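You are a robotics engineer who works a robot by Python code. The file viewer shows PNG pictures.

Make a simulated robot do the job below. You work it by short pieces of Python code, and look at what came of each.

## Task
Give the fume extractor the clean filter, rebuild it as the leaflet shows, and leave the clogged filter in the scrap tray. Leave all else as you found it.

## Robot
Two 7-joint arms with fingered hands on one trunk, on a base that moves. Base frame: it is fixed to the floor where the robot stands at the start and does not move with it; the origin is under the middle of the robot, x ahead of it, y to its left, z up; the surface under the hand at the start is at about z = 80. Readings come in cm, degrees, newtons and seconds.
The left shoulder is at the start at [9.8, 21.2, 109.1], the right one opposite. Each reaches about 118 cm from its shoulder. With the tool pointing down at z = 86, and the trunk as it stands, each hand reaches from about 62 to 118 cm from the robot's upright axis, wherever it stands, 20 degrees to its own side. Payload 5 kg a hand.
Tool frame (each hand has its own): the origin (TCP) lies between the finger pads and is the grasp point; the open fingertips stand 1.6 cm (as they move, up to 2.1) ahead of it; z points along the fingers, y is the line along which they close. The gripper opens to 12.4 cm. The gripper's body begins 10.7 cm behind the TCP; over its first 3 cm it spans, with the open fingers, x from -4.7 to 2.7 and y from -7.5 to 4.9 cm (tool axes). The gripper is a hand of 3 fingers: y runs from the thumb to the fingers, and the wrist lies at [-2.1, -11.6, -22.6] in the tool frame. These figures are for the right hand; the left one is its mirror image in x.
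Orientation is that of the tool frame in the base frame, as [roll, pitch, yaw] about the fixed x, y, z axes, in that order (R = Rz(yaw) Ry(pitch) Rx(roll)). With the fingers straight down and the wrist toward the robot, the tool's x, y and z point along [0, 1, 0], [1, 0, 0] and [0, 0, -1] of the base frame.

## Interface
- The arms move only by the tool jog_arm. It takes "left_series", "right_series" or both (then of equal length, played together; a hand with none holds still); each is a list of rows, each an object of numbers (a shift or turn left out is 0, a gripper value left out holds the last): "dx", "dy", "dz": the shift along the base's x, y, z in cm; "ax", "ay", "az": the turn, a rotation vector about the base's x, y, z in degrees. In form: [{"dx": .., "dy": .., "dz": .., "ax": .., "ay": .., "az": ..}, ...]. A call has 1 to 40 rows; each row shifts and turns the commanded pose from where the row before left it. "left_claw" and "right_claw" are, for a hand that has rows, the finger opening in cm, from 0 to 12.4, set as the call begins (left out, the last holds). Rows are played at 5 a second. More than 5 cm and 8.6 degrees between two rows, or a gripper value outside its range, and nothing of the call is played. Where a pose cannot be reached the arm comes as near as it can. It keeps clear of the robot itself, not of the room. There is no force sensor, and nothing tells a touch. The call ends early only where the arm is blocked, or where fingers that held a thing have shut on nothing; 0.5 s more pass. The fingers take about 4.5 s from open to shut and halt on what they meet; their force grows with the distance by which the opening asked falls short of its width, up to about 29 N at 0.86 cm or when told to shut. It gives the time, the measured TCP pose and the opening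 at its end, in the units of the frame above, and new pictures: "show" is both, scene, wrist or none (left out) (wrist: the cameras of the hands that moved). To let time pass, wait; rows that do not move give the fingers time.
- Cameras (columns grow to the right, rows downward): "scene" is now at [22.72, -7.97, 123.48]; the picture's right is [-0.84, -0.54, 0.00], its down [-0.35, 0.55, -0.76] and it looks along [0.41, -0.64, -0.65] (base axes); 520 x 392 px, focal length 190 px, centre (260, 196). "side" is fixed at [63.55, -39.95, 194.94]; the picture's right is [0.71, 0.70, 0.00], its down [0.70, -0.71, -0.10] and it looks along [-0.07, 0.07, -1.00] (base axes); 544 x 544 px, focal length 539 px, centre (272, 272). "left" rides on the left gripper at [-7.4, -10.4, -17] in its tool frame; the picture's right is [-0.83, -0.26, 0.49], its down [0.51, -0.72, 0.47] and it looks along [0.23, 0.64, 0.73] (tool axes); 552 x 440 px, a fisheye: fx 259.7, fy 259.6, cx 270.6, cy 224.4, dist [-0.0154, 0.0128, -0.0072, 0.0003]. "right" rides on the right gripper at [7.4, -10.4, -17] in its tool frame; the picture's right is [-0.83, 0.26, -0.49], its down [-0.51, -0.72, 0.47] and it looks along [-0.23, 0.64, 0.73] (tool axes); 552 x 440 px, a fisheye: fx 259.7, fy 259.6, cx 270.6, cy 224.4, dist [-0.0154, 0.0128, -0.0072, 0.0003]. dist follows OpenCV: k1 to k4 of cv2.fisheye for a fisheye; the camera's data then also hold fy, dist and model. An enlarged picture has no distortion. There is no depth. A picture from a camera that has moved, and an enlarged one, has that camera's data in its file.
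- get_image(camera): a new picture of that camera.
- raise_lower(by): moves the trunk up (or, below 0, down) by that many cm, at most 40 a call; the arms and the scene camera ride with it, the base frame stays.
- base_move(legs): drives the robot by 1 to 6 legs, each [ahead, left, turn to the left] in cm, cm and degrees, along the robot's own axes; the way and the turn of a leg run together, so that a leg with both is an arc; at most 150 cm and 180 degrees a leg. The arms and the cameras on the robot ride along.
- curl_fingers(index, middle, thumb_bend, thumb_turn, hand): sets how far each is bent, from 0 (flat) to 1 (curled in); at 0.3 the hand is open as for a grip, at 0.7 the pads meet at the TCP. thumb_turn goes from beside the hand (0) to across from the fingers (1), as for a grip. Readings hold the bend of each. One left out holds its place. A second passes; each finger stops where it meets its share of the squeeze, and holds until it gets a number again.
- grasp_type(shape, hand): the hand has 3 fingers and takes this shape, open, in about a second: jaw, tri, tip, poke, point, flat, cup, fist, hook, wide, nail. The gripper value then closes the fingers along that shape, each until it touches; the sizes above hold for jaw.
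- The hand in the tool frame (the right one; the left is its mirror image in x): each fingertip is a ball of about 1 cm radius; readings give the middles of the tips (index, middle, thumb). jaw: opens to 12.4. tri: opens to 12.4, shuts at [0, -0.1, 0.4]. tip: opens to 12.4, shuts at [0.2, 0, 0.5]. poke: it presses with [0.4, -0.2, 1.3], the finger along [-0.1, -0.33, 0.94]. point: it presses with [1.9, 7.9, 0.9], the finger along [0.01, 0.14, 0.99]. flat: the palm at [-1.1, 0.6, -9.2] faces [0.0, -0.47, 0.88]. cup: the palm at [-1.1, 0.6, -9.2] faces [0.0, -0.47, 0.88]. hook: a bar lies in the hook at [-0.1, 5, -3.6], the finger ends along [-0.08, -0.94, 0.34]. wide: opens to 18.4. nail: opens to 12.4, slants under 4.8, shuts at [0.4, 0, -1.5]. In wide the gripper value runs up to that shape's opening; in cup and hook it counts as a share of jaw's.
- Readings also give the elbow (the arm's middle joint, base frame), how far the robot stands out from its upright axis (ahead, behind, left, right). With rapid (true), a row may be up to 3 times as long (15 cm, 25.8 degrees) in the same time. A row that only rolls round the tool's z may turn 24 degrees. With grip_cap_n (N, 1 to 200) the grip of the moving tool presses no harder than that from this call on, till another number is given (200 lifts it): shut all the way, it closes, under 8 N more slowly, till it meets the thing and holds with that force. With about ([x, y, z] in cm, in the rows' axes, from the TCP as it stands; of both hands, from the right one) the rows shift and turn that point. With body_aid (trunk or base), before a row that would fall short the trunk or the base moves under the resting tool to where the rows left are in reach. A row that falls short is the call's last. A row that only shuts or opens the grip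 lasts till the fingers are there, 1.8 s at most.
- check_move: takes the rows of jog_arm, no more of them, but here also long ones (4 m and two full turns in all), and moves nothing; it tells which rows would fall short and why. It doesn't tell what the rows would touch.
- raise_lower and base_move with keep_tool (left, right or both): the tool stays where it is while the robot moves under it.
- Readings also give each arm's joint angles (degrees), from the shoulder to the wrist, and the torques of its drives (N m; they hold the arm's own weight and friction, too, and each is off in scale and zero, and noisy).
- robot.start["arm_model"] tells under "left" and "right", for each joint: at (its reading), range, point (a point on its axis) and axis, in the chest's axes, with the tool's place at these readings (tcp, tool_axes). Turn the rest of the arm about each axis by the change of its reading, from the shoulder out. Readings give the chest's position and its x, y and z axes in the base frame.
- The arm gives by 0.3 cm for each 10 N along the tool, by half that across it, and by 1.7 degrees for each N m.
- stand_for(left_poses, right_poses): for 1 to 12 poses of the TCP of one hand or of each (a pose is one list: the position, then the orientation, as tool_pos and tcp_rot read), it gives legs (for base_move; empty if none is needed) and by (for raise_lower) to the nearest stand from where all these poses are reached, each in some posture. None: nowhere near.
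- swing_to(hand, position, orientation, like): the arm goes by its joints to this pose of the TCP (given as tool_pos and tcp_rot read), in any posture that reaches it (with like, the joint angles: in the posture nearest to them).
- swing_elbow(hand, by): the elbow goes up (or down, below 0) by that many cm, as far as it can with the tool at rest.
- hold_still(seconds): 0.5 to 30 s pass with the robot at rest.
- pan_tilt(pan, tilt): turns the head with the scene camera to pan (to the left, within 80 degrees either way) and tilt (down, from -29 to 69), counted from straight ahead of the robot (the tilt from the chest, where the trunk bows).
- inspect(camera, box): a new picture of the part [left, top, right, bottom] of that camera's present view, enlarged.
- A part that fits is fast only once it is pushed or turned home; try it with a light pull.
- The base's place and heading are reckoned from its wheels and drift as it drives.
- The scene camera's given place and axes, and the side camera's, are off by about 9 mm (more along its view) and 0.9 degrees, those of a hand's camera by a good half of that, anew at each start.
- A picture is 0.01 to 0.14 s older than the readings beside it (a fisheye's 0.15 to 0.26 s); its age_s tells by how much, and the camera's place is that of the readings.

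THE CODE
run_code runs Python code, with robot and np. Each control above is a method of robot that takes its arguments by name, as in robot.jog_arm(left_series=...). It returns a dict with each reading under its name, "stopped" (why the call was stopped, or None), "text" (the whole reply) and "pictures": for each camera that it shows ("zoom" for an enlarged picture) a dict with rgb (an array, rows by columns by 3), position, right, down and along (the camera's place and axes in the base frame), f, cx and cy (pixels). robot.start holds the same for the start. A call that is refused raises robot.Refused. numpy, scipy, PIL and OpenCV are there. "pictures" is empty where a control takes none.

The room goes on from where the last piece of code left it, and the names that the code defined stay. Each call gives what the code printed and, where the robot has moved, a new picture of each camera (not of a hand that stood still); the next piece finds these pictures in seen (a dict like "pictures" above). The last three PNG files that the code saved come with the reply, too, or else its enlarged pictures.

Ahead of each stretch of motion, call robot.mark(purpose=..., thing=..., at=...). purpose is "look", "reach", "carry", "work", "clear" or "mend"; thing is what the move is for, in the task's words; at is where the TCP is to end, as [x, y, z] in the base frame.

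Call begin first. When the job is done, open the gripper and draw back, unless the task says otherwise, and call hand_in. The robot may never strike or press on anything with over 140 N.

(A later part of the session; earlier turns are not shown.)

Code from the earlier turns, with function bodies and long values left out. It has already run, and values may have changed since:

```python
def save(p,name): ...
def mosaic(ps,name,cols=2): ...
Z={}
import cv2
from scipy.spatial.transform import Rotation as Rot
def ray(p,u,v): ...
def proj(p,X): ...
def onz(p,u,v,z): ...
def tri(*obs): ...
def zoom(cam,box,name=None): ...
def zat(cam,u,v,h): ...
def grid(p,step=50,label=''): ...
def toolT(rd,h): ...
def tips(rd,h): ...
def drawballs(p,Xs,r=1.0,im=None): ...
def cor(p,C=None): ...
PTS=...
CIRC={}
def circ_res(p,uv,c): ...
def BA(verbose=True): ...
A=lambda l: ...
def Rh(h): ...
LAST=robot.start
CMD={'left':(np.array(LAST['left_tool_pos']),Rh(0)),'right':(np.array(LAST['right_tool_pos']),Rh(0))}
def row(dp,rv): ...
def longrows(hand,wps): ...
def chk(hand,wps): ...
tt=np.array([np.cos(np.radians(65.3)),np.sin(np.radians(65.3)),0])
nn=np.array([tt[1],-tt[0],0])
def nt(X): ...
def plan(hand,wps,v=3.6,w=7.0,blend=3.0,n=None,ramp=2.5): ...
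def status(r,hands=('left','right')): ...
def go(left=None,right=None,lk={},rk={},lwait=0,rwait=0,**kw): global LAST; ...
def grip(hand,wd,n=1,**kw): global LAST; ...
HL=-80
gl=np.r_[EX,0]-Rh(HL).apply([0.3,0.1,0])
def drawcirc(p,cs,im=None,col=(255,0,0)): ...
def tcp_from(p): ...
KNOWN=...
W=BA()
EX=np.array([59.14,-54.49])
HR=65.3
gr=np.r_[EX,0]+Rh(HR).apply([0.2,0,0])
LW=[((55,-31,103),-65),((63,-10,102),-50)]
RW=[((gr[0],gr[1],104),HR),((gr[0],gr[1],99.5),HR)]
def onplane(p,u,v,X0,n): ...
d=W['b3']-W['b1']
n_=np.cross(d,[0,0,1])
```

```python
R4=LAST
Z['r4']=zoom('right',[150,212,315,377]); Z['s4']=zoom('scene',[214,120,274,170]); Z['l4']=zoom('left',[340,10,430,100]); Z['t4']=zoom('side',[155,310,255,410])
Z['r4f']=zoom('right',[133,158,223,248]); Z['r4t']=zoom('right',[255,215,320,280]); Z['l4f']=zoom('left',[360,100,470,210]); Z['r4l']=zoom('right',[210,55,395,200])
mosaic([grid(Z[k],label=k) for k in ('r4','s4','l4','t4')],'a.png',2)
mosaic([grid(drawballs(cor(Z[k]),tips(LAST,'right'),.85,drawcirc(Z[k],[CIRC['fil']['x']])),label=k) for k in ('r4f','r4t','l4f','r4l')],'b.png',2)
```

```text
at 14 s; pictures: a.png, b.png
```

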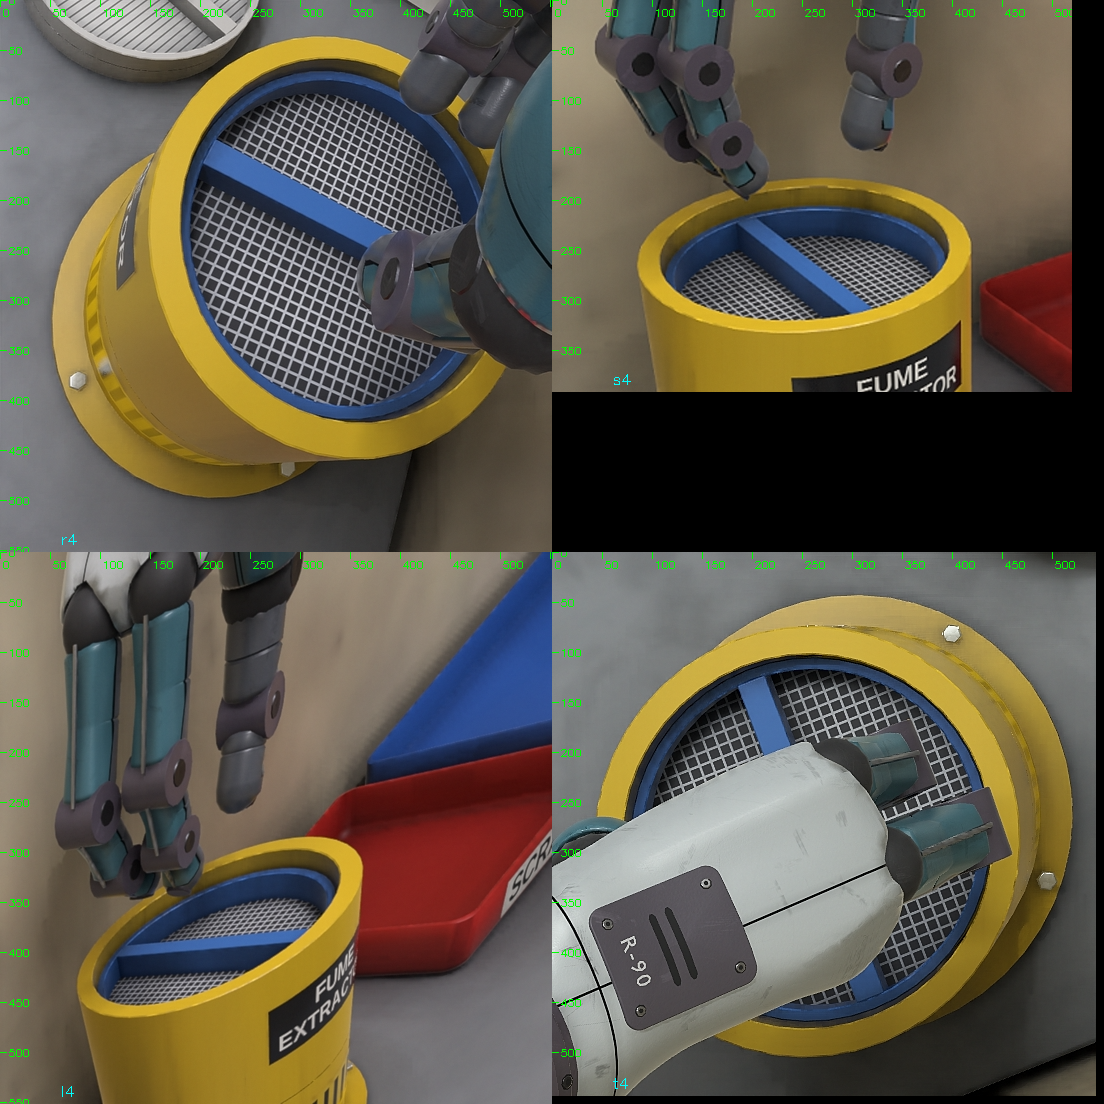

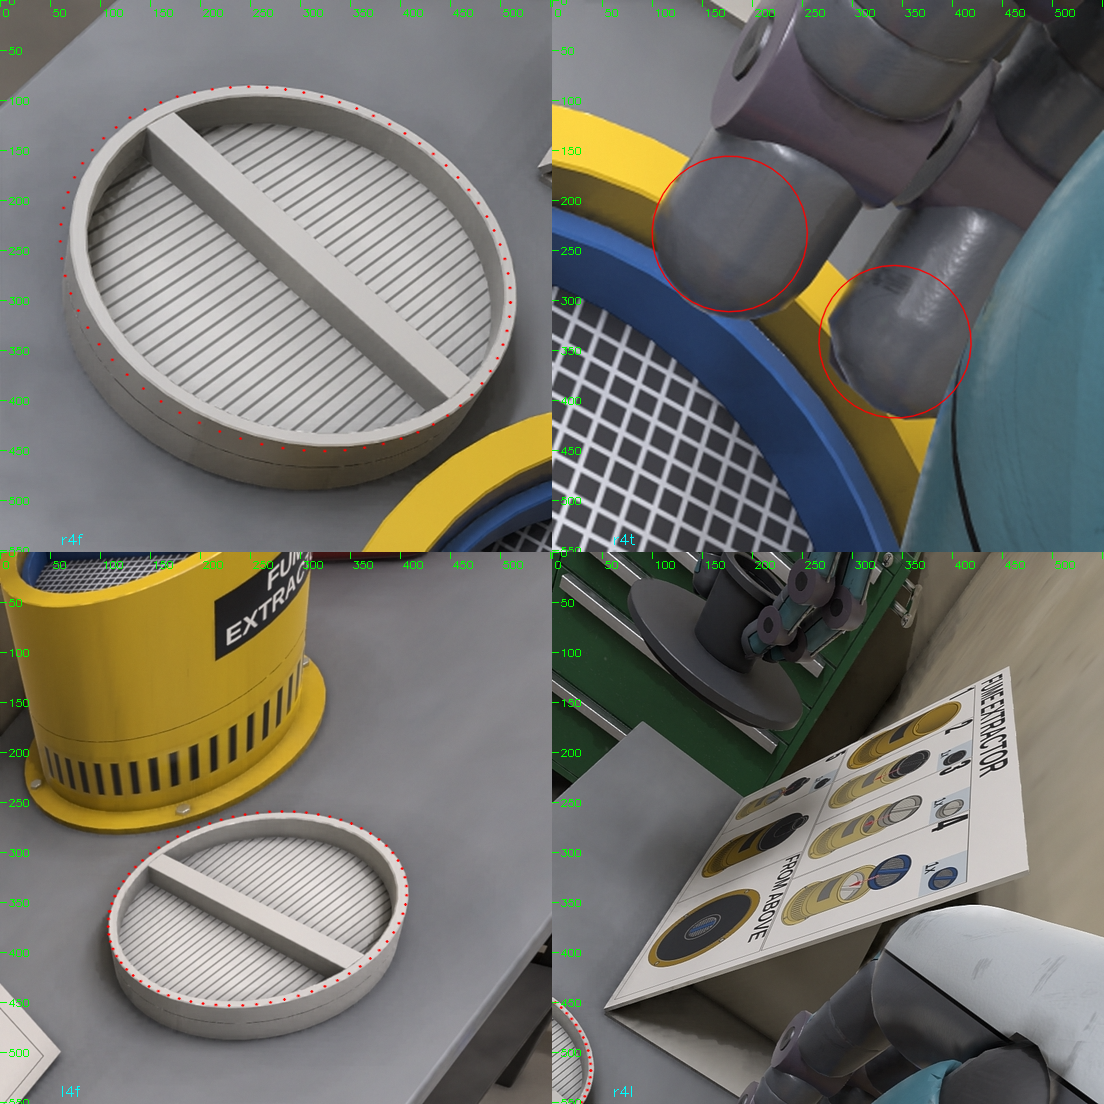

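```python
from scipy.ndimage import map_coordinates, gaussian_filter
PTS['b1']+=[('r4f',146,126),('l4f',365,402)]; PTS['b2']+=[('r4f',175,112),('l4f',345,415)]; PTS['b3']+=[('r4f',447,404),('l4f',164,302)]; PTS['b4']+=[('r4f',472,382),('l4f',148,314)]
PTS['boltA']+=[('l4f',183,257),('t4',400,81),('l2',386,449)]; PTS['boltC']+=[('l4f',35,231),('t4',495,328)]; PTS['boltB']+=[('r4',77,380),('l2',414,186)]
PTS['cBR']+=[('l4f',60,500),('r4l',53,455)]; PTS['cTR']+=[('r4l',475,314)]
PTS['sA']=[('r4',203,162),('t4',186,136)]; PTS['sB']=[('r4',215,141),('t4',213,125)]
PTS['sC']=[('t4',311,458),('s4',203,220),('l4',127,390)]; PTS['sD']=[('t4',338,447),('s4',186,224),('l4',118,403)]
Rr,tr_=tcp_from(Z['r4']); print(tr_); t4=np.array(LAST['right_fingertips'])@Rr.T+tr_
KNOWN+=[('r4t',180,241,t4[0],.12),('r4t',350,339,t4[1],.12),('s4',312,127,t4[2],.15),('l4',238,239,t4[2],.15)]
CIRC['rimo']=dict(x=[59.14,-54.49,94.7,7.17],obs=[('r4',A([(149,230),(322,36),(360,459),(200,95)])),('t4',A([(265,74),(480,285),(265,504),(110,135)])),('s4',A([(86,265),(419,243),(255,178),(250,333)])),('l4',A([(78,435),(362,328),(305,285),(140,465)]))])
CIRC['rimi']=dict(x=[59.14,-54.49,94.7,6.3],obs=[('r4',A([(180,235),(322,58),(355,421)])),('t4',A([(262,101),(265,475)])),('s4',A([(110,262),(396,243),(255,185),(250,321)])),('l4',A([(95,430),(342,332),(295,295),(140,453)]))])
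W=BA()
d=W['sC']-W['sA']; print('bar heading',np.degrees(np.arctan2(d[1],d[0])),(W['sA']+W['sB']+W['sC']+W['sD'])/4); n_=np.cross(d,[0,0,1])
print(onplane(Z['r4'],300,214,W['sA'],n_),onplane(Z['r4'],300,232,W['sA'],n_))
print(onplane(Z['l4'],180,399,W['sD'],n_),onplane(Z['l4'],180,422,W['sD'],n_))
print('knuckle',tri((cor(Z['s4']),157,70),(cor(Z['l4']),178,222))[0]-tr_, Rr.T@(onz(cor(Z['t4']),458,303,104)-tr_))
mosaic([grid(drawcirc(Z[k],[CIRC['rimo']['x'],CIRC['rimi']['x']]),label=k) for k in ('r4','s4','l4','t4')],'a.png',2)
```

```text
[ 58.96 -54.37  99.5 ]
scene [ 0.78 -0.3  -0.95  0.57 -0.91  0.45] [0.17 0.17 0.09 0.15 0.16 0.09]
side [-0.51 -0.53  0.24 -0.3   0.02 -0.26] [0.29 0.34 0.17 0.18 0.15 0.11]
left [ 0.27  0.28  0.35 -0.56 -0.15 -0.84] [0.08 0.08 0.07 0.09 0.13 0.07]
right [ 0.05  0.27  0.19 -0.11 -0.66 -0.51] [0.07 0.08 0.09 0.12 0.11 0.08]
fTL [ 70.03 -20.73  88.95] [0.07 0.05 0.1 ] [0.09, 0.09, 0.06, 0.19]
fTR [ 66.94 -27.54  88.98] [0.06 0.05 0.09] [0.04, 0.06, 0.01, 0.02]
fBR [ 64.13 -26.27  83.63] [0.07 0.05 0.11] [0.04, 0.04, 0.1, 0.07]
fBL [ 67.23 -19.52  83.6 ] [0.07 0.05 0.11] [0.06, 0.02, 0.04, 0.02]
cBR [ 60.78 -29.79  80.82] [0.05 0.06 0.11] [0.15, 0.1, 0.1, 0.07, 0.12, 0.12]
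cTR [ 74.26 -35.92 106.76] [0.08 0.06 0.09] [0.0, 0.09, 0.11, 0.1]
cBL [78.23  8.29 80.78] [0.12 0.09 0.15] [0.17, 0.16, 0.05, 0.0]
cTL [ 91.94   2.27 106.61] [0.33 0.15 0.14] [0.0, 0.0]
boltA [ 57.04 -46.9   80.87] [0.05 0.05 0.1 ] [0.02, 0.05, 0.03, 0.08, 0.08, 0.04, 0.02, 0.14]
boltB [ 52.16 -57.85  80.93] [0.05 0.06 0.11] [0.03, 0.01, 0.13, 0.08, 0.12]
boltC [ 66.34 -50.99  80.86] [0.07 0.07 0.11] [0.03, 0.03, 0.07, 0.05]
b1 [ 48.31 -34.12  83.16] [0.04 0.04 0.08] [0.03, 0.03, 0.0, 0.03, 0.01, 0.03]
b2 [ 48.95 -33.41  83.19] [0.04 0.04 0.08] [0.01, 0.05, 0.03, 0.05, 0.03, 0.01]
b3 [ 57.25 -41.35  83.06] [0.04 0.04 0.09] [0.04, 0.04, 0.02, 0.03, 0.06, 0.05]
b4 [ 57.88 -40.59  83.16] [0.05 0.04 0.1 ] [0.09, 0.02, 0.03, 0.02, 0.04, 0.09]
sA [ 53.78 -52.56  93.76] [0.06 0.06 0.18] [0.02, 0.02]
sB [ 54.17 -51.69  93.56] [0.06 0.06 0.16] [0.0, 0.0]
sC [ 64.37 -57.28  93.45] [0.09 0.09 0.13] [0.15, 0.13, 0.17]
sD [ 64.72 -56.4   93.47] [0.09 0.11 0.11] [0.17, 0.09, 0.09]
lid [ 59.16 -54.38  95.28   7.17] [0.05 0.05 0.08 0.02] [('t_ext', 0.024), ('r_ext', 0.089), ('s_ext', 0.055), ('l1_ext', 0.127)]
spig [ 59.15 -54.37 100.09   2.7 ] [0.06 0.06 0.08 0.02] [('t_ext', 0.043), ('r_ext', 0.047), ('s_ext', 0.034)]
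fil [ 53.08 -37.38  83.13   6.14] [0.04 0.04 0.09 0.02] [('t_fil', 0.015), ('r_fil', 0.03), ('s_fil', 0.018), ('l1_fil', 0.135)]
rimo [ 59.24 -54.36  94.47   7.19] [0.05 0.05 0.07 0.02] [('r4', 0.071), ('t4', 0.158), ('s4', 0.054), ('l4', 0.025)]
rimi [ 59.18 -54.36  94.51   6.24] [0.05 0.05 0.07 0.02] [('r4', 0.024), ('t4', 0.017), ('s4', 0.072), ('l4', 0.038)]
cost 98.50480944241329
bar heading -24.013070574939654 [ 59.26 -54.48  93.56]
[ 57.2  -54.09  93.66] [ 57.75 -54.33  92.27]
[ 60.78 -54.64  93.48] [ 60.92 -54.71  92.1 ]
knuckle [0.07 5.02 4.39] [-2.57  7.06 -4.51]
at 14 s; pictures: a.png
```

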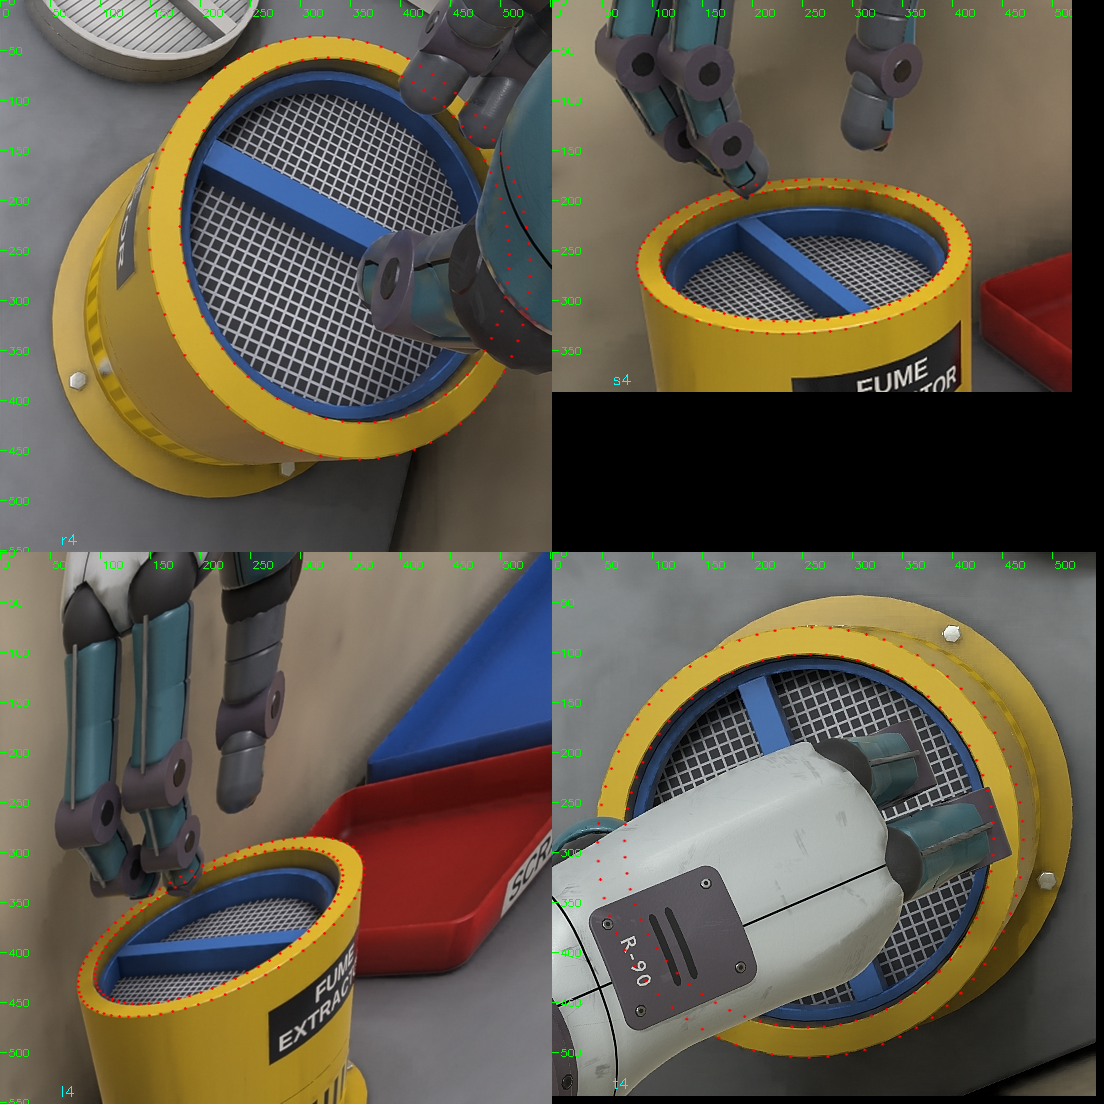

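```python
def Rg(h): return Rh(h)*Rot.from_euler('x',-2,degrees=True)
EX=np.array([59.21,-54.39]); HR=65.5
gr=np.r_[EX,0]+Rh(HR).apply([0.2,0,0])
robot.mark(purpose='reach',thing='blue screen in the fume extractor',at=[gr[0],gr[1],93.65])
r=go(right=[((gr[0],gr[1],93.65),Rg(HR))],rk=dict(v=2.0),right_claw=3.0)
Z['r5']=zoom('right',[140,190,345,395]); Z['s5']=zoom('scene',[220,128,268,168]); Z['l5']=zoom('left',[350,20,420,90])
r=grip('right',0,grip_cap_n=16)
Z['r6']=zoom('right',[140,190,345,395]); Z['s6']=zoom('scene',[220,128,268,168]); Z['l6']=zoom('left',[350,20,420,90]); R6=LAST
mosaic([grid(drawcirc(Z[k],[CIRC['rimo']['x'],CIRC['rimi']['x']]),label=k) for k in ('r5','s5','l5','r6','s6','l6')],'a.png',3)
```

```text
rows 5
t 15.0 stopped None chest [8.24, -0.04, 110.21]
right [59.03, -54.34, 93.63] [178.1, -0.1, 155.5] w 3.1 cmd [ 59.03 -54.31  93.65] 
  tips [[0.81, 2.37, 0.53], [-1.47, 2.43, 0.45], [0.11, -2.6, 0.27]] 
  q [7.0, 87.7, 39.0, 99.6, 122.3, -78.9, -57.4] tq [18.59, 31.37, 18.18, 0.13, 0.78, 0.35, -0.03] elb [12.57, -69.07, 108.08]
t 16.9 stopped None chest [8.24, -0.0, 110.21]
right [59.01, -54.16, 93.86] [178.1, -0.1, 155.5] w 0.41 cmd [ 59.03 -54.31  93.65] 
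  tips [[0.81, 1.01, 0.5], [-1.49, 0.98, 0.58], [-0.02, -1.52, 0.3]] 
  q [7.1, 87.6, 39.0, 99.6, 122.3, -78.8, -57.4] tq [16.8, 29.29, 17.23, -0.87, 0.29, -0.4, -0.03] elb [12.57, -69.07, 108.08]
at 17 s; pictures: scene, right, side, a.png
```

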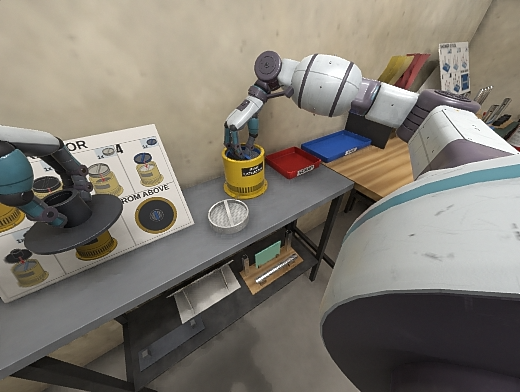

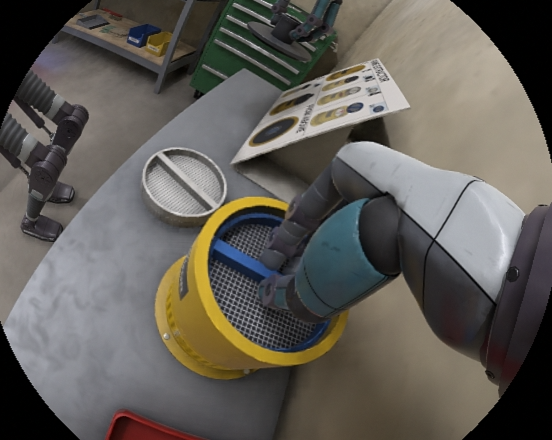

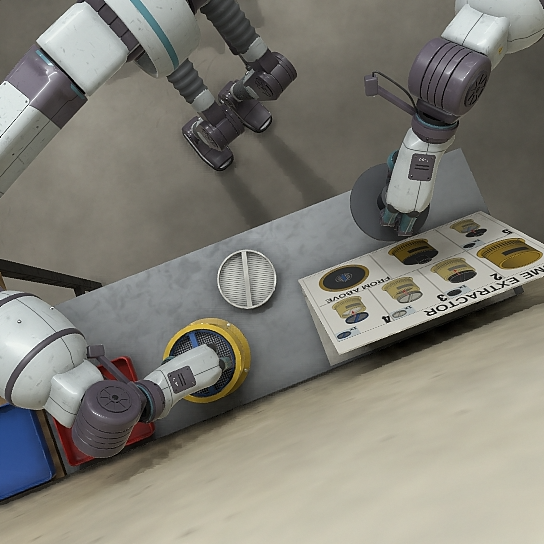

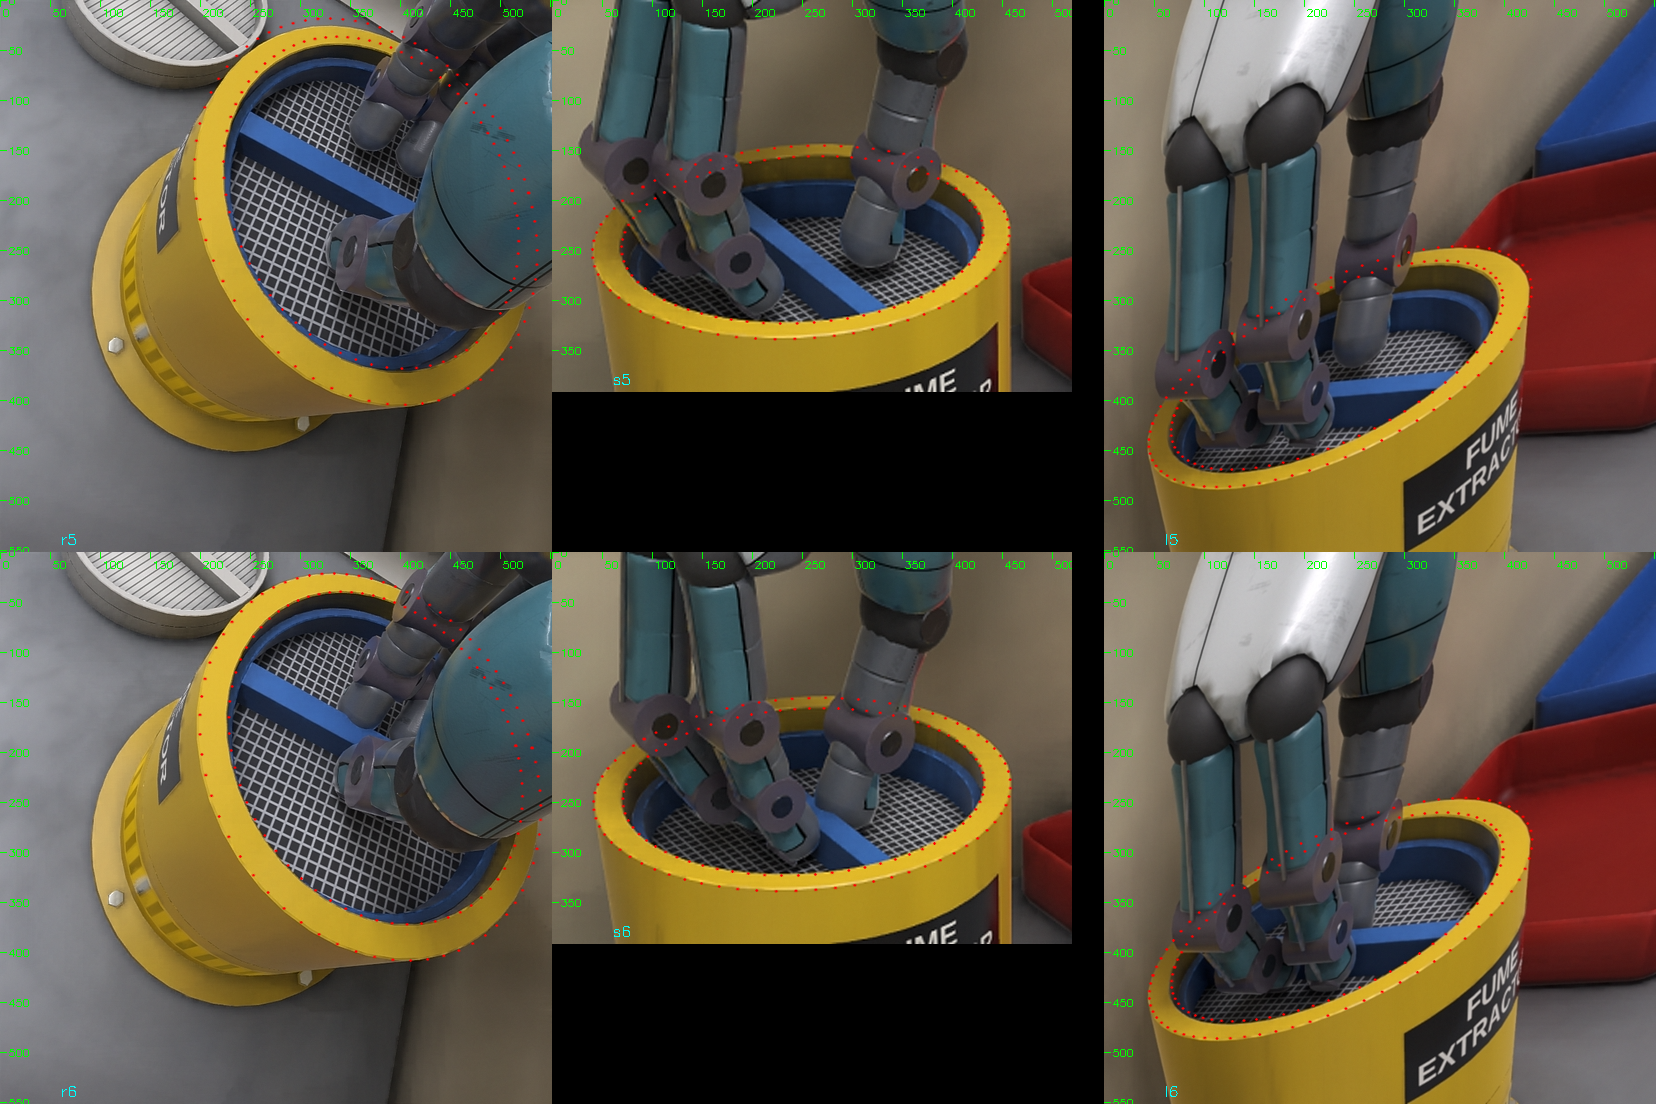

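```python
SP=nn*62.0+tt*(-36.0); print(SP)
robot.mark(purpose='carry',thing='blue screen, to a free place on the bench',at=[SP[0],SP[1],82.0])
r=go(right=[((gr[0],gr[1],99.5),Rg(HR))],rk=dict(v=1.5))
Z['r7']=zoom('right',[140,190,345,395]); Z['s7']=zoom('scene',[214,116,274,166]); Z['l7']=zoom('left',[340,5,425,90]); Z['t7']=zoom('side',[150,310,255,415]); R7=LAST
mosaic([grid(drawcirc(Z[k],[CIRC['rimo']['x'],CIRC['rimi']['x']]),label=k) for k in ('r7','s7','l7','t7')],'a.png',2)
```

```text
[ 41.28 -58.61   0.  ]
rows 6
t 18.4 stopped stopped in row 6 (right hand): the held thing left the tool; the commanded pose is now the measured one chest [8.23, -0.03, 110.21]
right [59.03, -54.38, 99.49] [178.2, 0.0, 155.5] w 0.0 cmd [ 59.03 -54.31  99.5 ] 
  tips [[0.82, 0.61, 0.55], [-1.61, 0.45, 0.41], [0.01, -0.93, 0.39]] 
  q [10.1, 89.8, 41.0, 98.1, 124.2, -82.9, -54.8] tq [18.46, 31.36, 17.57, -1.77, 1.02, 0.35, -0.05] elb [13.26, -68.96, 109.98]
time: 18.4
left_tool_pos: [63.23, -10.19, 102.15]
left_tcp_rot: [-179.8, 0.1, 40.0]
left_width: 3.74
left_shape: jaw
left_bend: [0.59, 0.58, 0.57, 1.0]
left_fingertips: [[-0.76, 2.67, 0.54], [1.5, 2.83, 0.54], [0.04, -3.05, 0.28]]
left_joint angles: [149.7, 31.9, -96.1, 116.9, 87.8, -57.2, 40.7]
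left_joint torques: [52.04, -2.76, 16.21, -12.47, -0.84, 1.29, -0.15]
left_elbow: [48.92, 43.48, 125.96]
right_tool_pos: [59.03, -54.38, 99.49]
right_tcp_rot: [178.2, 0.0, 155.5]
right_width: 0.0
right_shape: jaw
right_bend: [0.7, 0.71, 0.7, 1.0]
right_fingertips: [[0.82, 0.61, 0.55], [-1.61, 0.45, 0.41], [0.01, -0.93, 0.39]]
right_joint angles: [10.1, 89.8, 41.0, 98.1, 124.2, -82.9, -54.8]
right_joint torques: [18.46, 31.36, 17.57, -1.77, 1.02, 0.35, -0.05]
right_elbow: [13.26, -68.96, 109.98]
right joints allow a turn about the tool's z of: [240.0, -120.0]
trunk travel left (down, up): [-28.0, 28.4]
robot x, y, heading: [-0.01, -0.17, -0.1]
stands out: [70.1, 29.7, 51.1, 80.1]
chest position: [8.23, -0.03, 110.21]
chest axes: [[0.8097, 0.0, -0.5869], [0.0, 1.0, 0.0], [0.5869, 0.0, 0.8097]]
head pan, tilt: [-57.6, 40.4]
stopped in row 6 (right hand): the held thing left the tool; the commanded pose is now the measured one
at 18 s; pictures: scene, right, side, a.png
```

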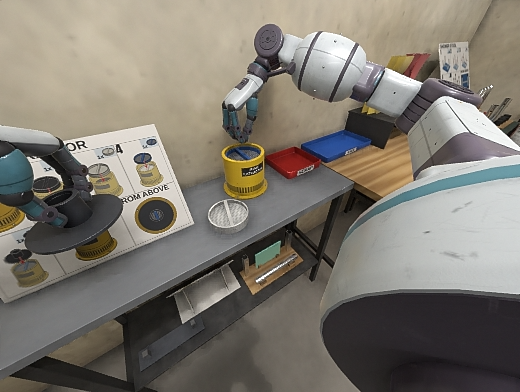

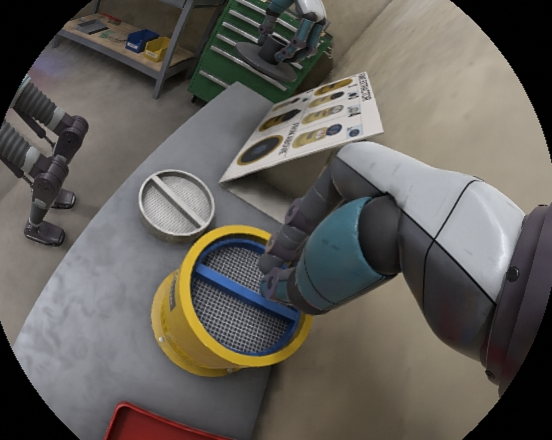

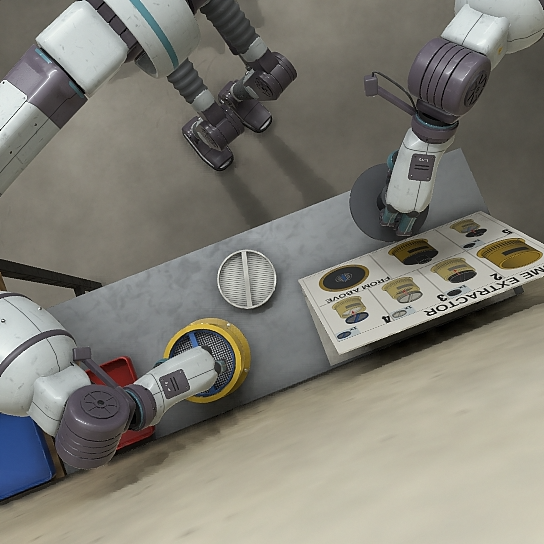

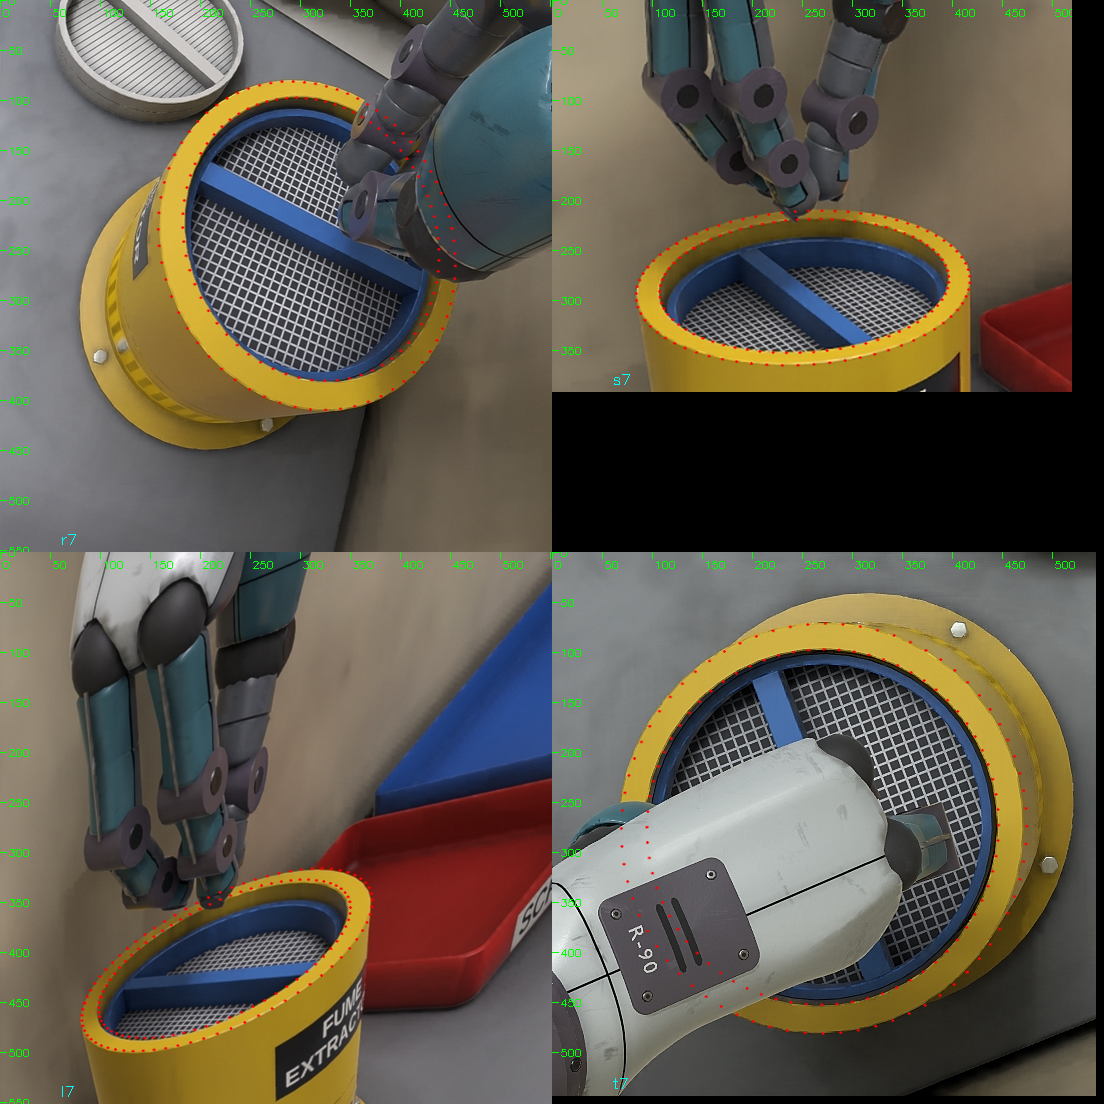

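```python
def drawpts(p,Xs,im,col=(0,255,0),close=True):
    uv=proj(cor(p),np.array(Xs))-.5; cv2.polylines(im,[(uv*16).astype(np.int32)],close,col,1,cv2.LINE_AA,4); return im
bar=[W[k] for k in('sA','sB','sD','sC')]
ims=[]
for k,box in (('r6',(250,80,450,280)),('s6',(150,160,350,360)),('l6',(130,290,330,490)),('r5',(250,80,450,280)),('s5',(150,160,350,360)),('l5',(130,290,330,490))):
    im=Z[k]['rgb'].copy()
    p=dict(Z[k]); s=2.76
    p['rgb']=cv2.resize(im[box[1]:box[3],box[0]:box[2]],None,fx=s,fy=s,interpolation=cv2.INTER_CUBIC); p['f']*=s; p['cx']=(p['cx']-box[0])*s; p['cy']=(p['cy']-box[1])*s
    im=np.clip(p['rgb']*1.5,0,255).astype(np.uint8)
    if k[1]=='6': im=drawballs(cor(p),tips(R6,'right'),.9,im)
    ims.append(grid(drawpts(p,bar,im),label=k))
mosaic(ims,'a.png',3)
print(tips(R6,'right'))
Z['s7t']=zoom('scene',[224,116,256,148]); Z['r7t']=zoom('right',[245,245,305,305]); Z['l7t']=zoom('left',[335,10,385,60])
mosaic([grid(drawballs(cor(Z[k]),tips(R7,'right'),1.0),label=k) for k in ('s7t','r7t','l7t')],'b.png',3)
```

```text
[[ 58.7  -52.89  93.4 ]
 [ 60.78 -53.87  93.31]
 [ 58.4  -55.54  93.51]]
at 18 s; pictures: a.png, b.png
```

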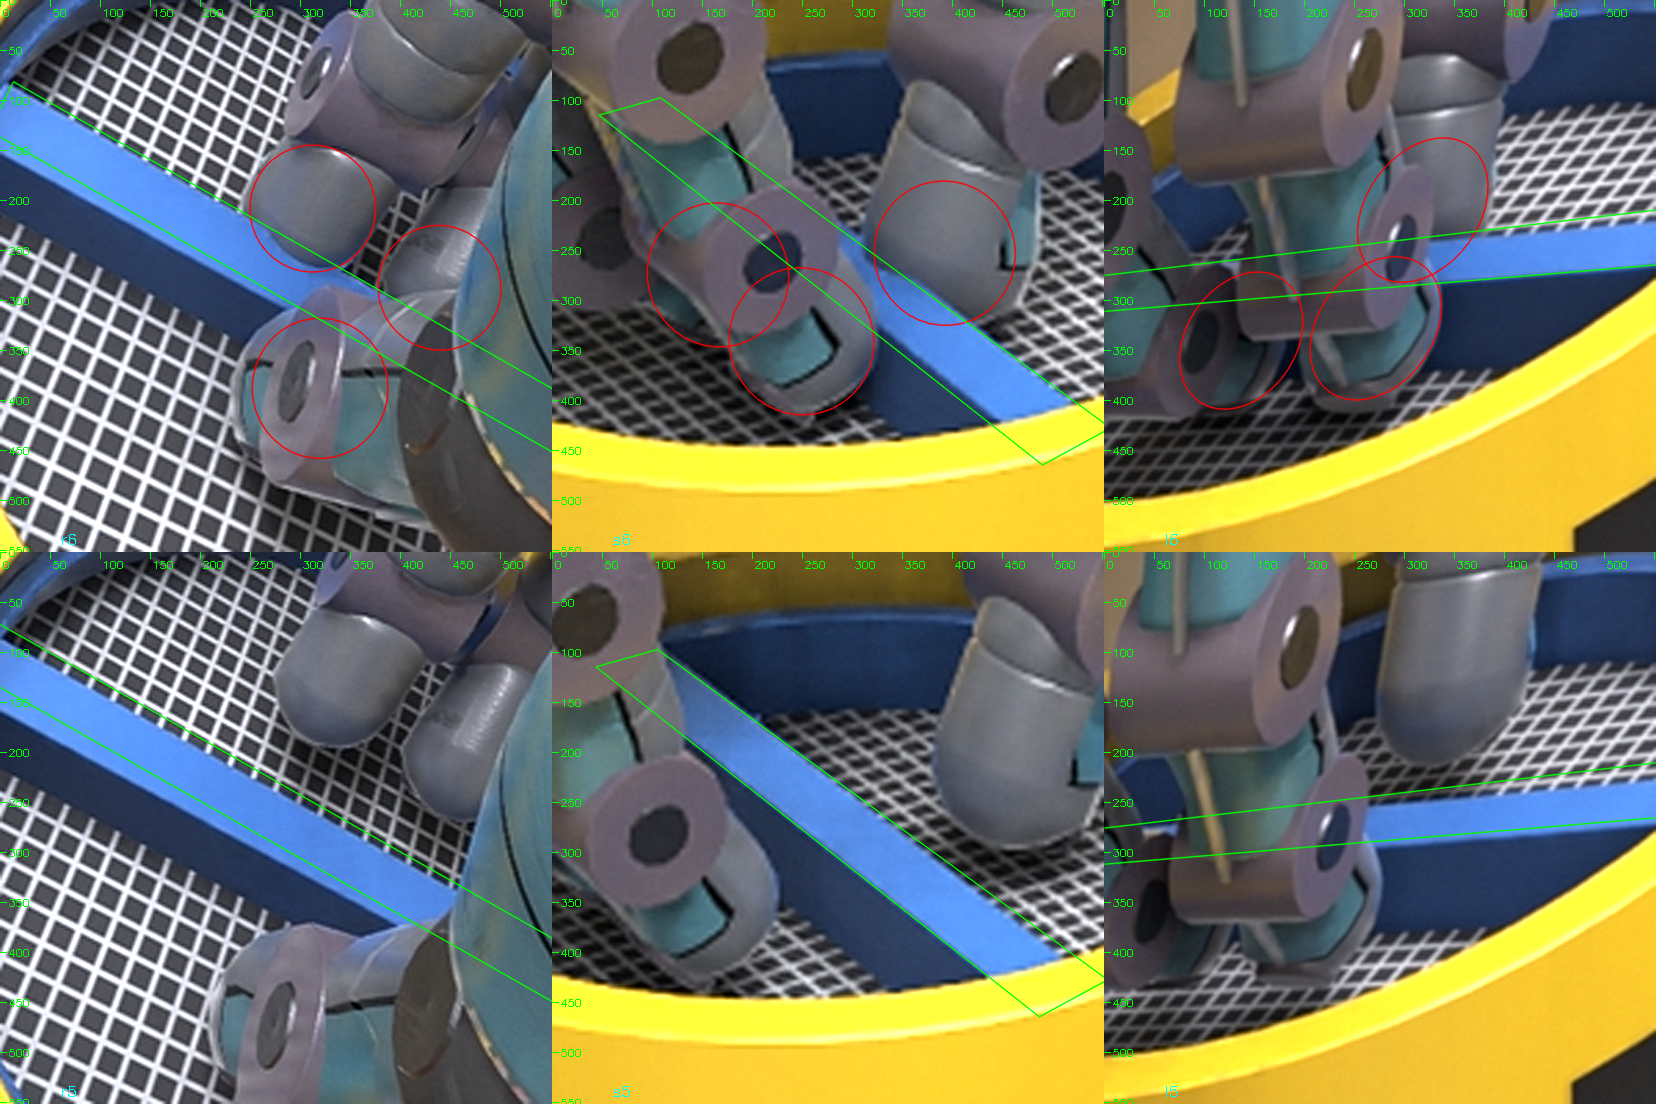

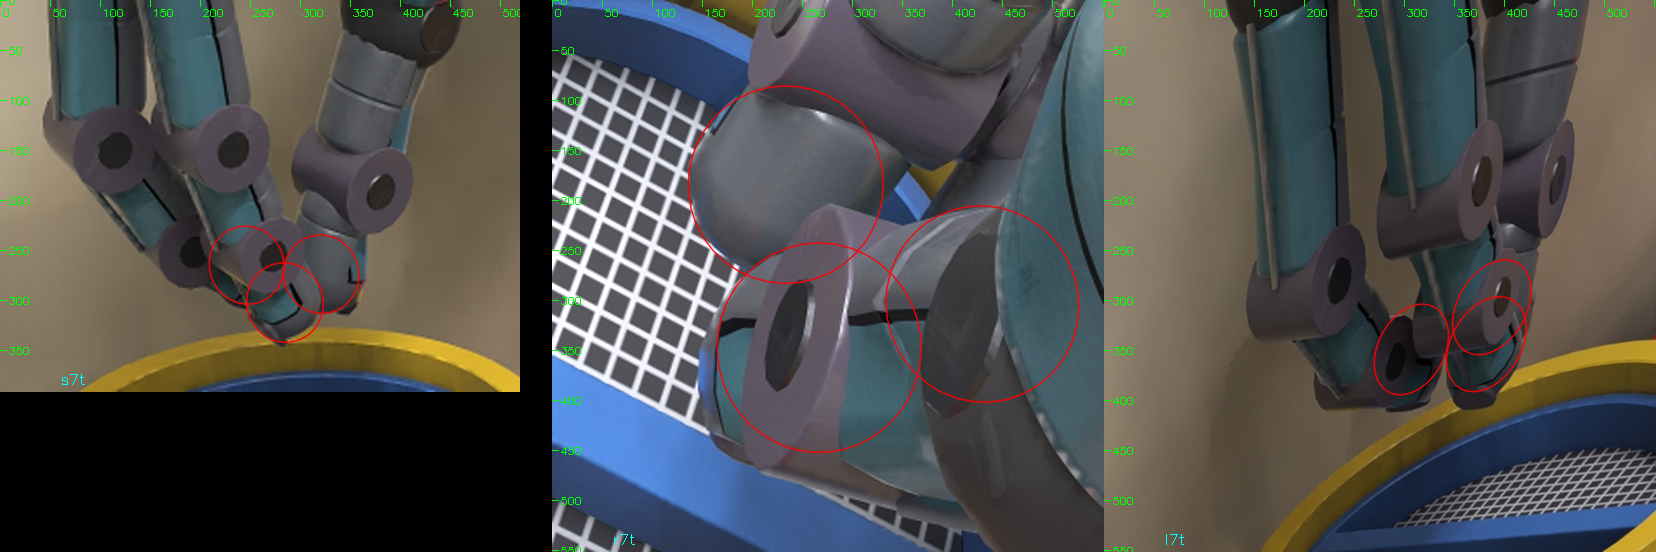

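```python
def jac(rd,h):
    m=robot.start['arm_model'][h]; pts=np.array(m['point'],float); ax=np.array(m['axis'],float); tcp=np.array(m['tcp'],float)
    dq=np.radians(np.array(rd[h+'_joint angles'])-m['at'])
    for i in range(7):
        R=Rot.from_rotvec(ax[i]*dq[i]); o=pts[i].copy()
        for j in range(i+1,7): pts[j]=o+R.apply(pts[j]-o); ax[j]=R.apply(ax[j])
        tcp=o+R.apply(tcp-o)
    C=np.array(rd['chest axes']).T; c=np.array(rd['chest position'])
    pts=pts@C.T+c; ax=ax@C.T; tcp=C@tcp+c
    return np.cross(ax,(tcp-pts)/100),ax,tcp
SIG=np.array([.6,.6,.5,.5,.13,.07,.04])
def force(rd,tq0,h='right'):
    J,ax,tcp=jac(rd,h); d=np.array(rd[h+'_joint torques'])-tq0
    Aw=-J/SIG[:,None]; F=np.linalg.lstsq(Aw,d/SIG,rcond=None)[0]
    return F,np.sqrt(np.diag(np.linalg.inv(Aw.T@Aw))),d
J,ax,tcp=jac(R6,'right'); print(J,tcp)
tq0=(np.array([18.59,31.37,18.18,0.13,0.78,0.35,-0.03])+np.array(R7['right_joint torques']))/2
print(force(R6,tq0))
# pins of the finger joints, at the grip and in free air
def c2(box,u,v): return (box[0]+u/2.76,box[1]+v/2.76)
for nm,o in (('index DIP',[('r6',c2((250,80),317,70)),('s6',c2((150,160),221,259)),('l6',c2((130,290),298,246))]),('thumb IP',[('r6',c2((250,80),298,382)),('s6',c2((150,160),520,88))])):
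    print(nm,tri(*[(cor(Z[k]),*uv) for k,uv in o]))
print('bar far corner',tri((cor(Z['r7']),421,269),(cor(Z['s7']),206,250),(cor(Z['l7']),138,422)))
print('bar near corner',tri((cor(Z['r7']),201,176),(cor(Z['t7']),201,131)))
print(onz(cor(Z['r7']),201,176,93.5),onz(cor(Z['r7']),210,161,93.5),onz(cor(Z['r7']),421,269,93.5))
```

```text
[[ 0.15  0.    0.49]
 [ 0.16  0.1   0.29]
 [ 0.14 -0.02  0.5 ]
 [-0.14  0.43 -0.01]
 [-0.05  0.22  0.11]
 [ 0.25  0.03  0.05]
 [-0.03  0.03  0.01]] [ 59.1  -54.26  93.69]
(array([2.42, 1.93, 2.07]), array([0.31, 0.58, 0.74]), array([-1.72, -2.08, -0.64, -0.05, -0.61, -0.75,  0.01]))
index DIP (array([ 58.01, -51.67,  95.16]), [0.09, 0.07, 0.05])
thumb IP (array([ 56.73, -56.26,  95.84]), [0.07, 0.07])
bar far corner (array([ 63.78, -56.45,  94.15]), [0.43, 0.32, 0.12])
bar near corner (array([ 53.74, -52.59,  94.07]), [0.06, 0.06])
[ 53.84 -52.32  93.5 ] [ 54.21 -51.59  93.5 ] [ 64.8  -56.15  93.5 ]
at 18 s; pictures: none, as the robot has not moved
```

```python
CMD['right']=(np.array([59.03,-54.34,99.5]),CMD['right'][1])
def Rg(h,t=4): return Rh(h)*Rot.from_euler('x',-t,degrees=True)
gr=np.r_[EX,0]+Rh(HR).apply([0.2,0.22,0])
robot.mark(purpose='mend',thing='blue screen in the fume extractor',at=[gr[0],gr[1],93.35])
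r=go(right=[((gr[0],gr[1],93.35),Rg(HR))],rk=dict(v=1.4),right_claw=2.4)
print(force(r,tq0)); R8=LAST
Z['r8']=zoom('right',[140,190,345,395]); Z['s8']=zoom('scene',[226,134,258,166]); Z['l8']=zoom('left',[355,35,405,85])
mosaic([grid(drawballs(cor(Z[k]),tips(R8,'right'),.9),label=k) for k in ('r8','s8','l8')],'a.png',3)
```

```text
rows 7
t 20.4 stopped None chest [8.12, 0.02, 110.25]
right [59.15, -54.22, 93.83] [176.4, -0.1, 155.4] w 2.48 cmd [ 59.12 -54.11  93.35] 
  tips [[0.78, 2.06, 0.43], [-1.52, 2.14, 0.5], [-0.03, -2.29, 0.25]] 
  q [8.4, 87.1, 37.6, 99.3, 123.3, -78.3, -58.2] tq [10.95, 27.02, 12.25, 0.76, -0.16, 0.06, -0.31] elb [12.27, -69.09, 107.53]
(array([-1.71, -2.57, 13.91]), array([0.31, 0.59, 0.73]), array([-7.57, -4.35, -5.62,  1.58, -1.06, -0.29, -0.27]))
at 20 s; pictures: scene, right, side, a.png
```

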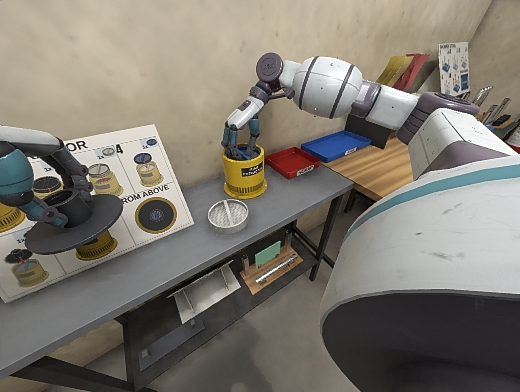

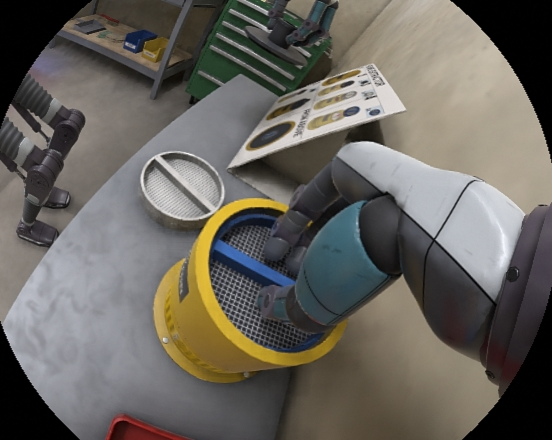

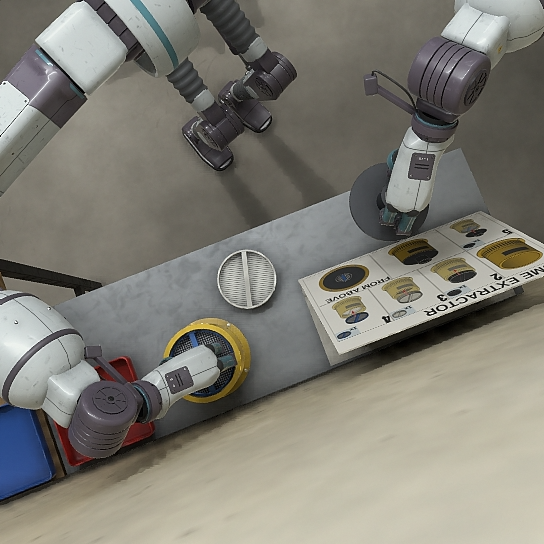

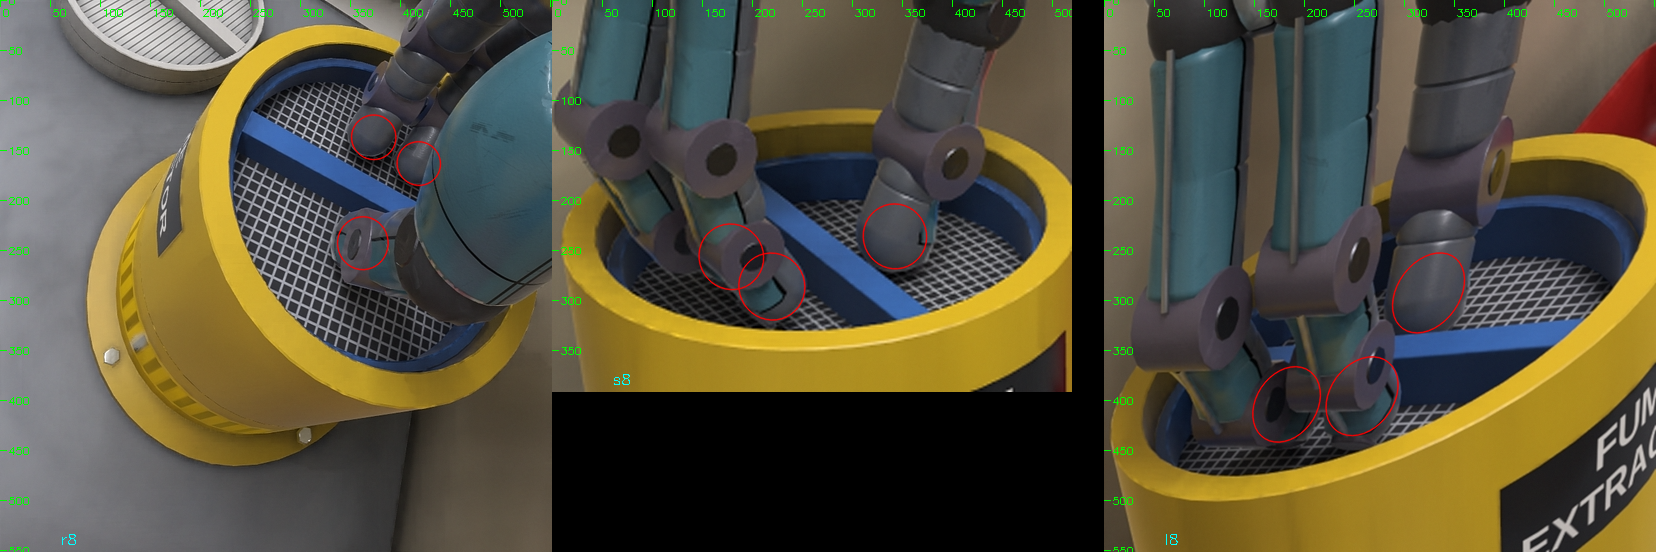

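```python
def line_tz(obs,n0):
    # a level line along nn: each pixel ray gives a line in the (t,z) plane
    Aa=[];bb=[]
    for k,u,v in obs:
        o,d=ray(cor(Z[k]),u,v); o2=np.array([o@tt,o[2]]); d2=np.array([d@tt,d[2]]); m=np.array([-d2[1],d2[0]])/np.linalg.norm(d2); Aa.append(m); bb.append(m@o2)
    x=np.linalg.lstsq(np.array(Aa),np.array(bb),rcond=None)[0]; return x,np.array(Aa)@x-bb
B={'r6':(250,80),'s6':(150,160),'l6':(130,290)}
f_=lambda L:[(k,*c2(B[k],u,v)) for k,u,v in L]
print('edge +t',line_tz(f_([('r6',220,205),('s6',328,335),('l6',356,281)]),0))
print('edge -t',line_tz(f_([('r6',220,272),('s6',380,304),('l6',356,240)]),0))
print('index',line_tz(f_([('r6',305,204),('s6',251,341),('l6',268,333)]),0))
print('thumb',line_tz(f_([('r6',305,385),('s6',392,258),('l6',318,212)]),0))
print('foot +t',line_tz(f_([('s6',335,440),('l6',380,368)]),0))
print([nt(x) for x in tips(R6,'right')]); print([nt(x) for x in tips(R8,'right')])
print('now edge +t',line_tz([('r8',330,161),('s8',300,285),('l8',330,356)],0))
print('now edge -t',line_tz([('r8',330,184),('s8',300,260),('l8',330,332)],0))
print('now index',line_tz([('r8',372,134),('s8',219,289),('l8',260,400)],0))
print('now thumb',line_tz([('r8',357,243),('s8',343,239),('l8',324,297)],0))
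```

```text
edge +t (array([-24.34,  93.5 ]), array([ 0.  , -0.01,  0.01]))
edge -t (array([-25.27,  93.51]), array([ 0.  , -0.01,  0.01]))
index (array([-23.52,  93.37]), array([-0.01,  0.03, -0.03]))
thumb (array([-26.08,  93.44]), array([ 0.01, -0.03,  0.03]))
foot +t (array([-24.05,  92.36]), array([ 0., -0.]))
[array([ 75.43, -23.52,  93.4 ]), array([ 77.73, -23.54,  93.31]), array([ 76.27, -26.06,  93.51])]
[array([ 75.61, -22.46,  93.53]), array([ 77.91, -22.37,  93.46]), array([ 76.43, -26.81,  93.44])]
now edge +t (array([-24.42,  93.31]), array([-0.02,  0.07, -0.07]))
now edge -t (array([-25.26,  93.3 ]), array([ 0.01, -0.03,  0.03]))
now index (array([-22.37,  93.51]), array([-0.01,  0.02, -0.02]))
now thumb (array([-26.86,  93.3 ]), array([ 0., -0.,  0.]))
at 20 s; pictures: none, as the robot has not moved
```

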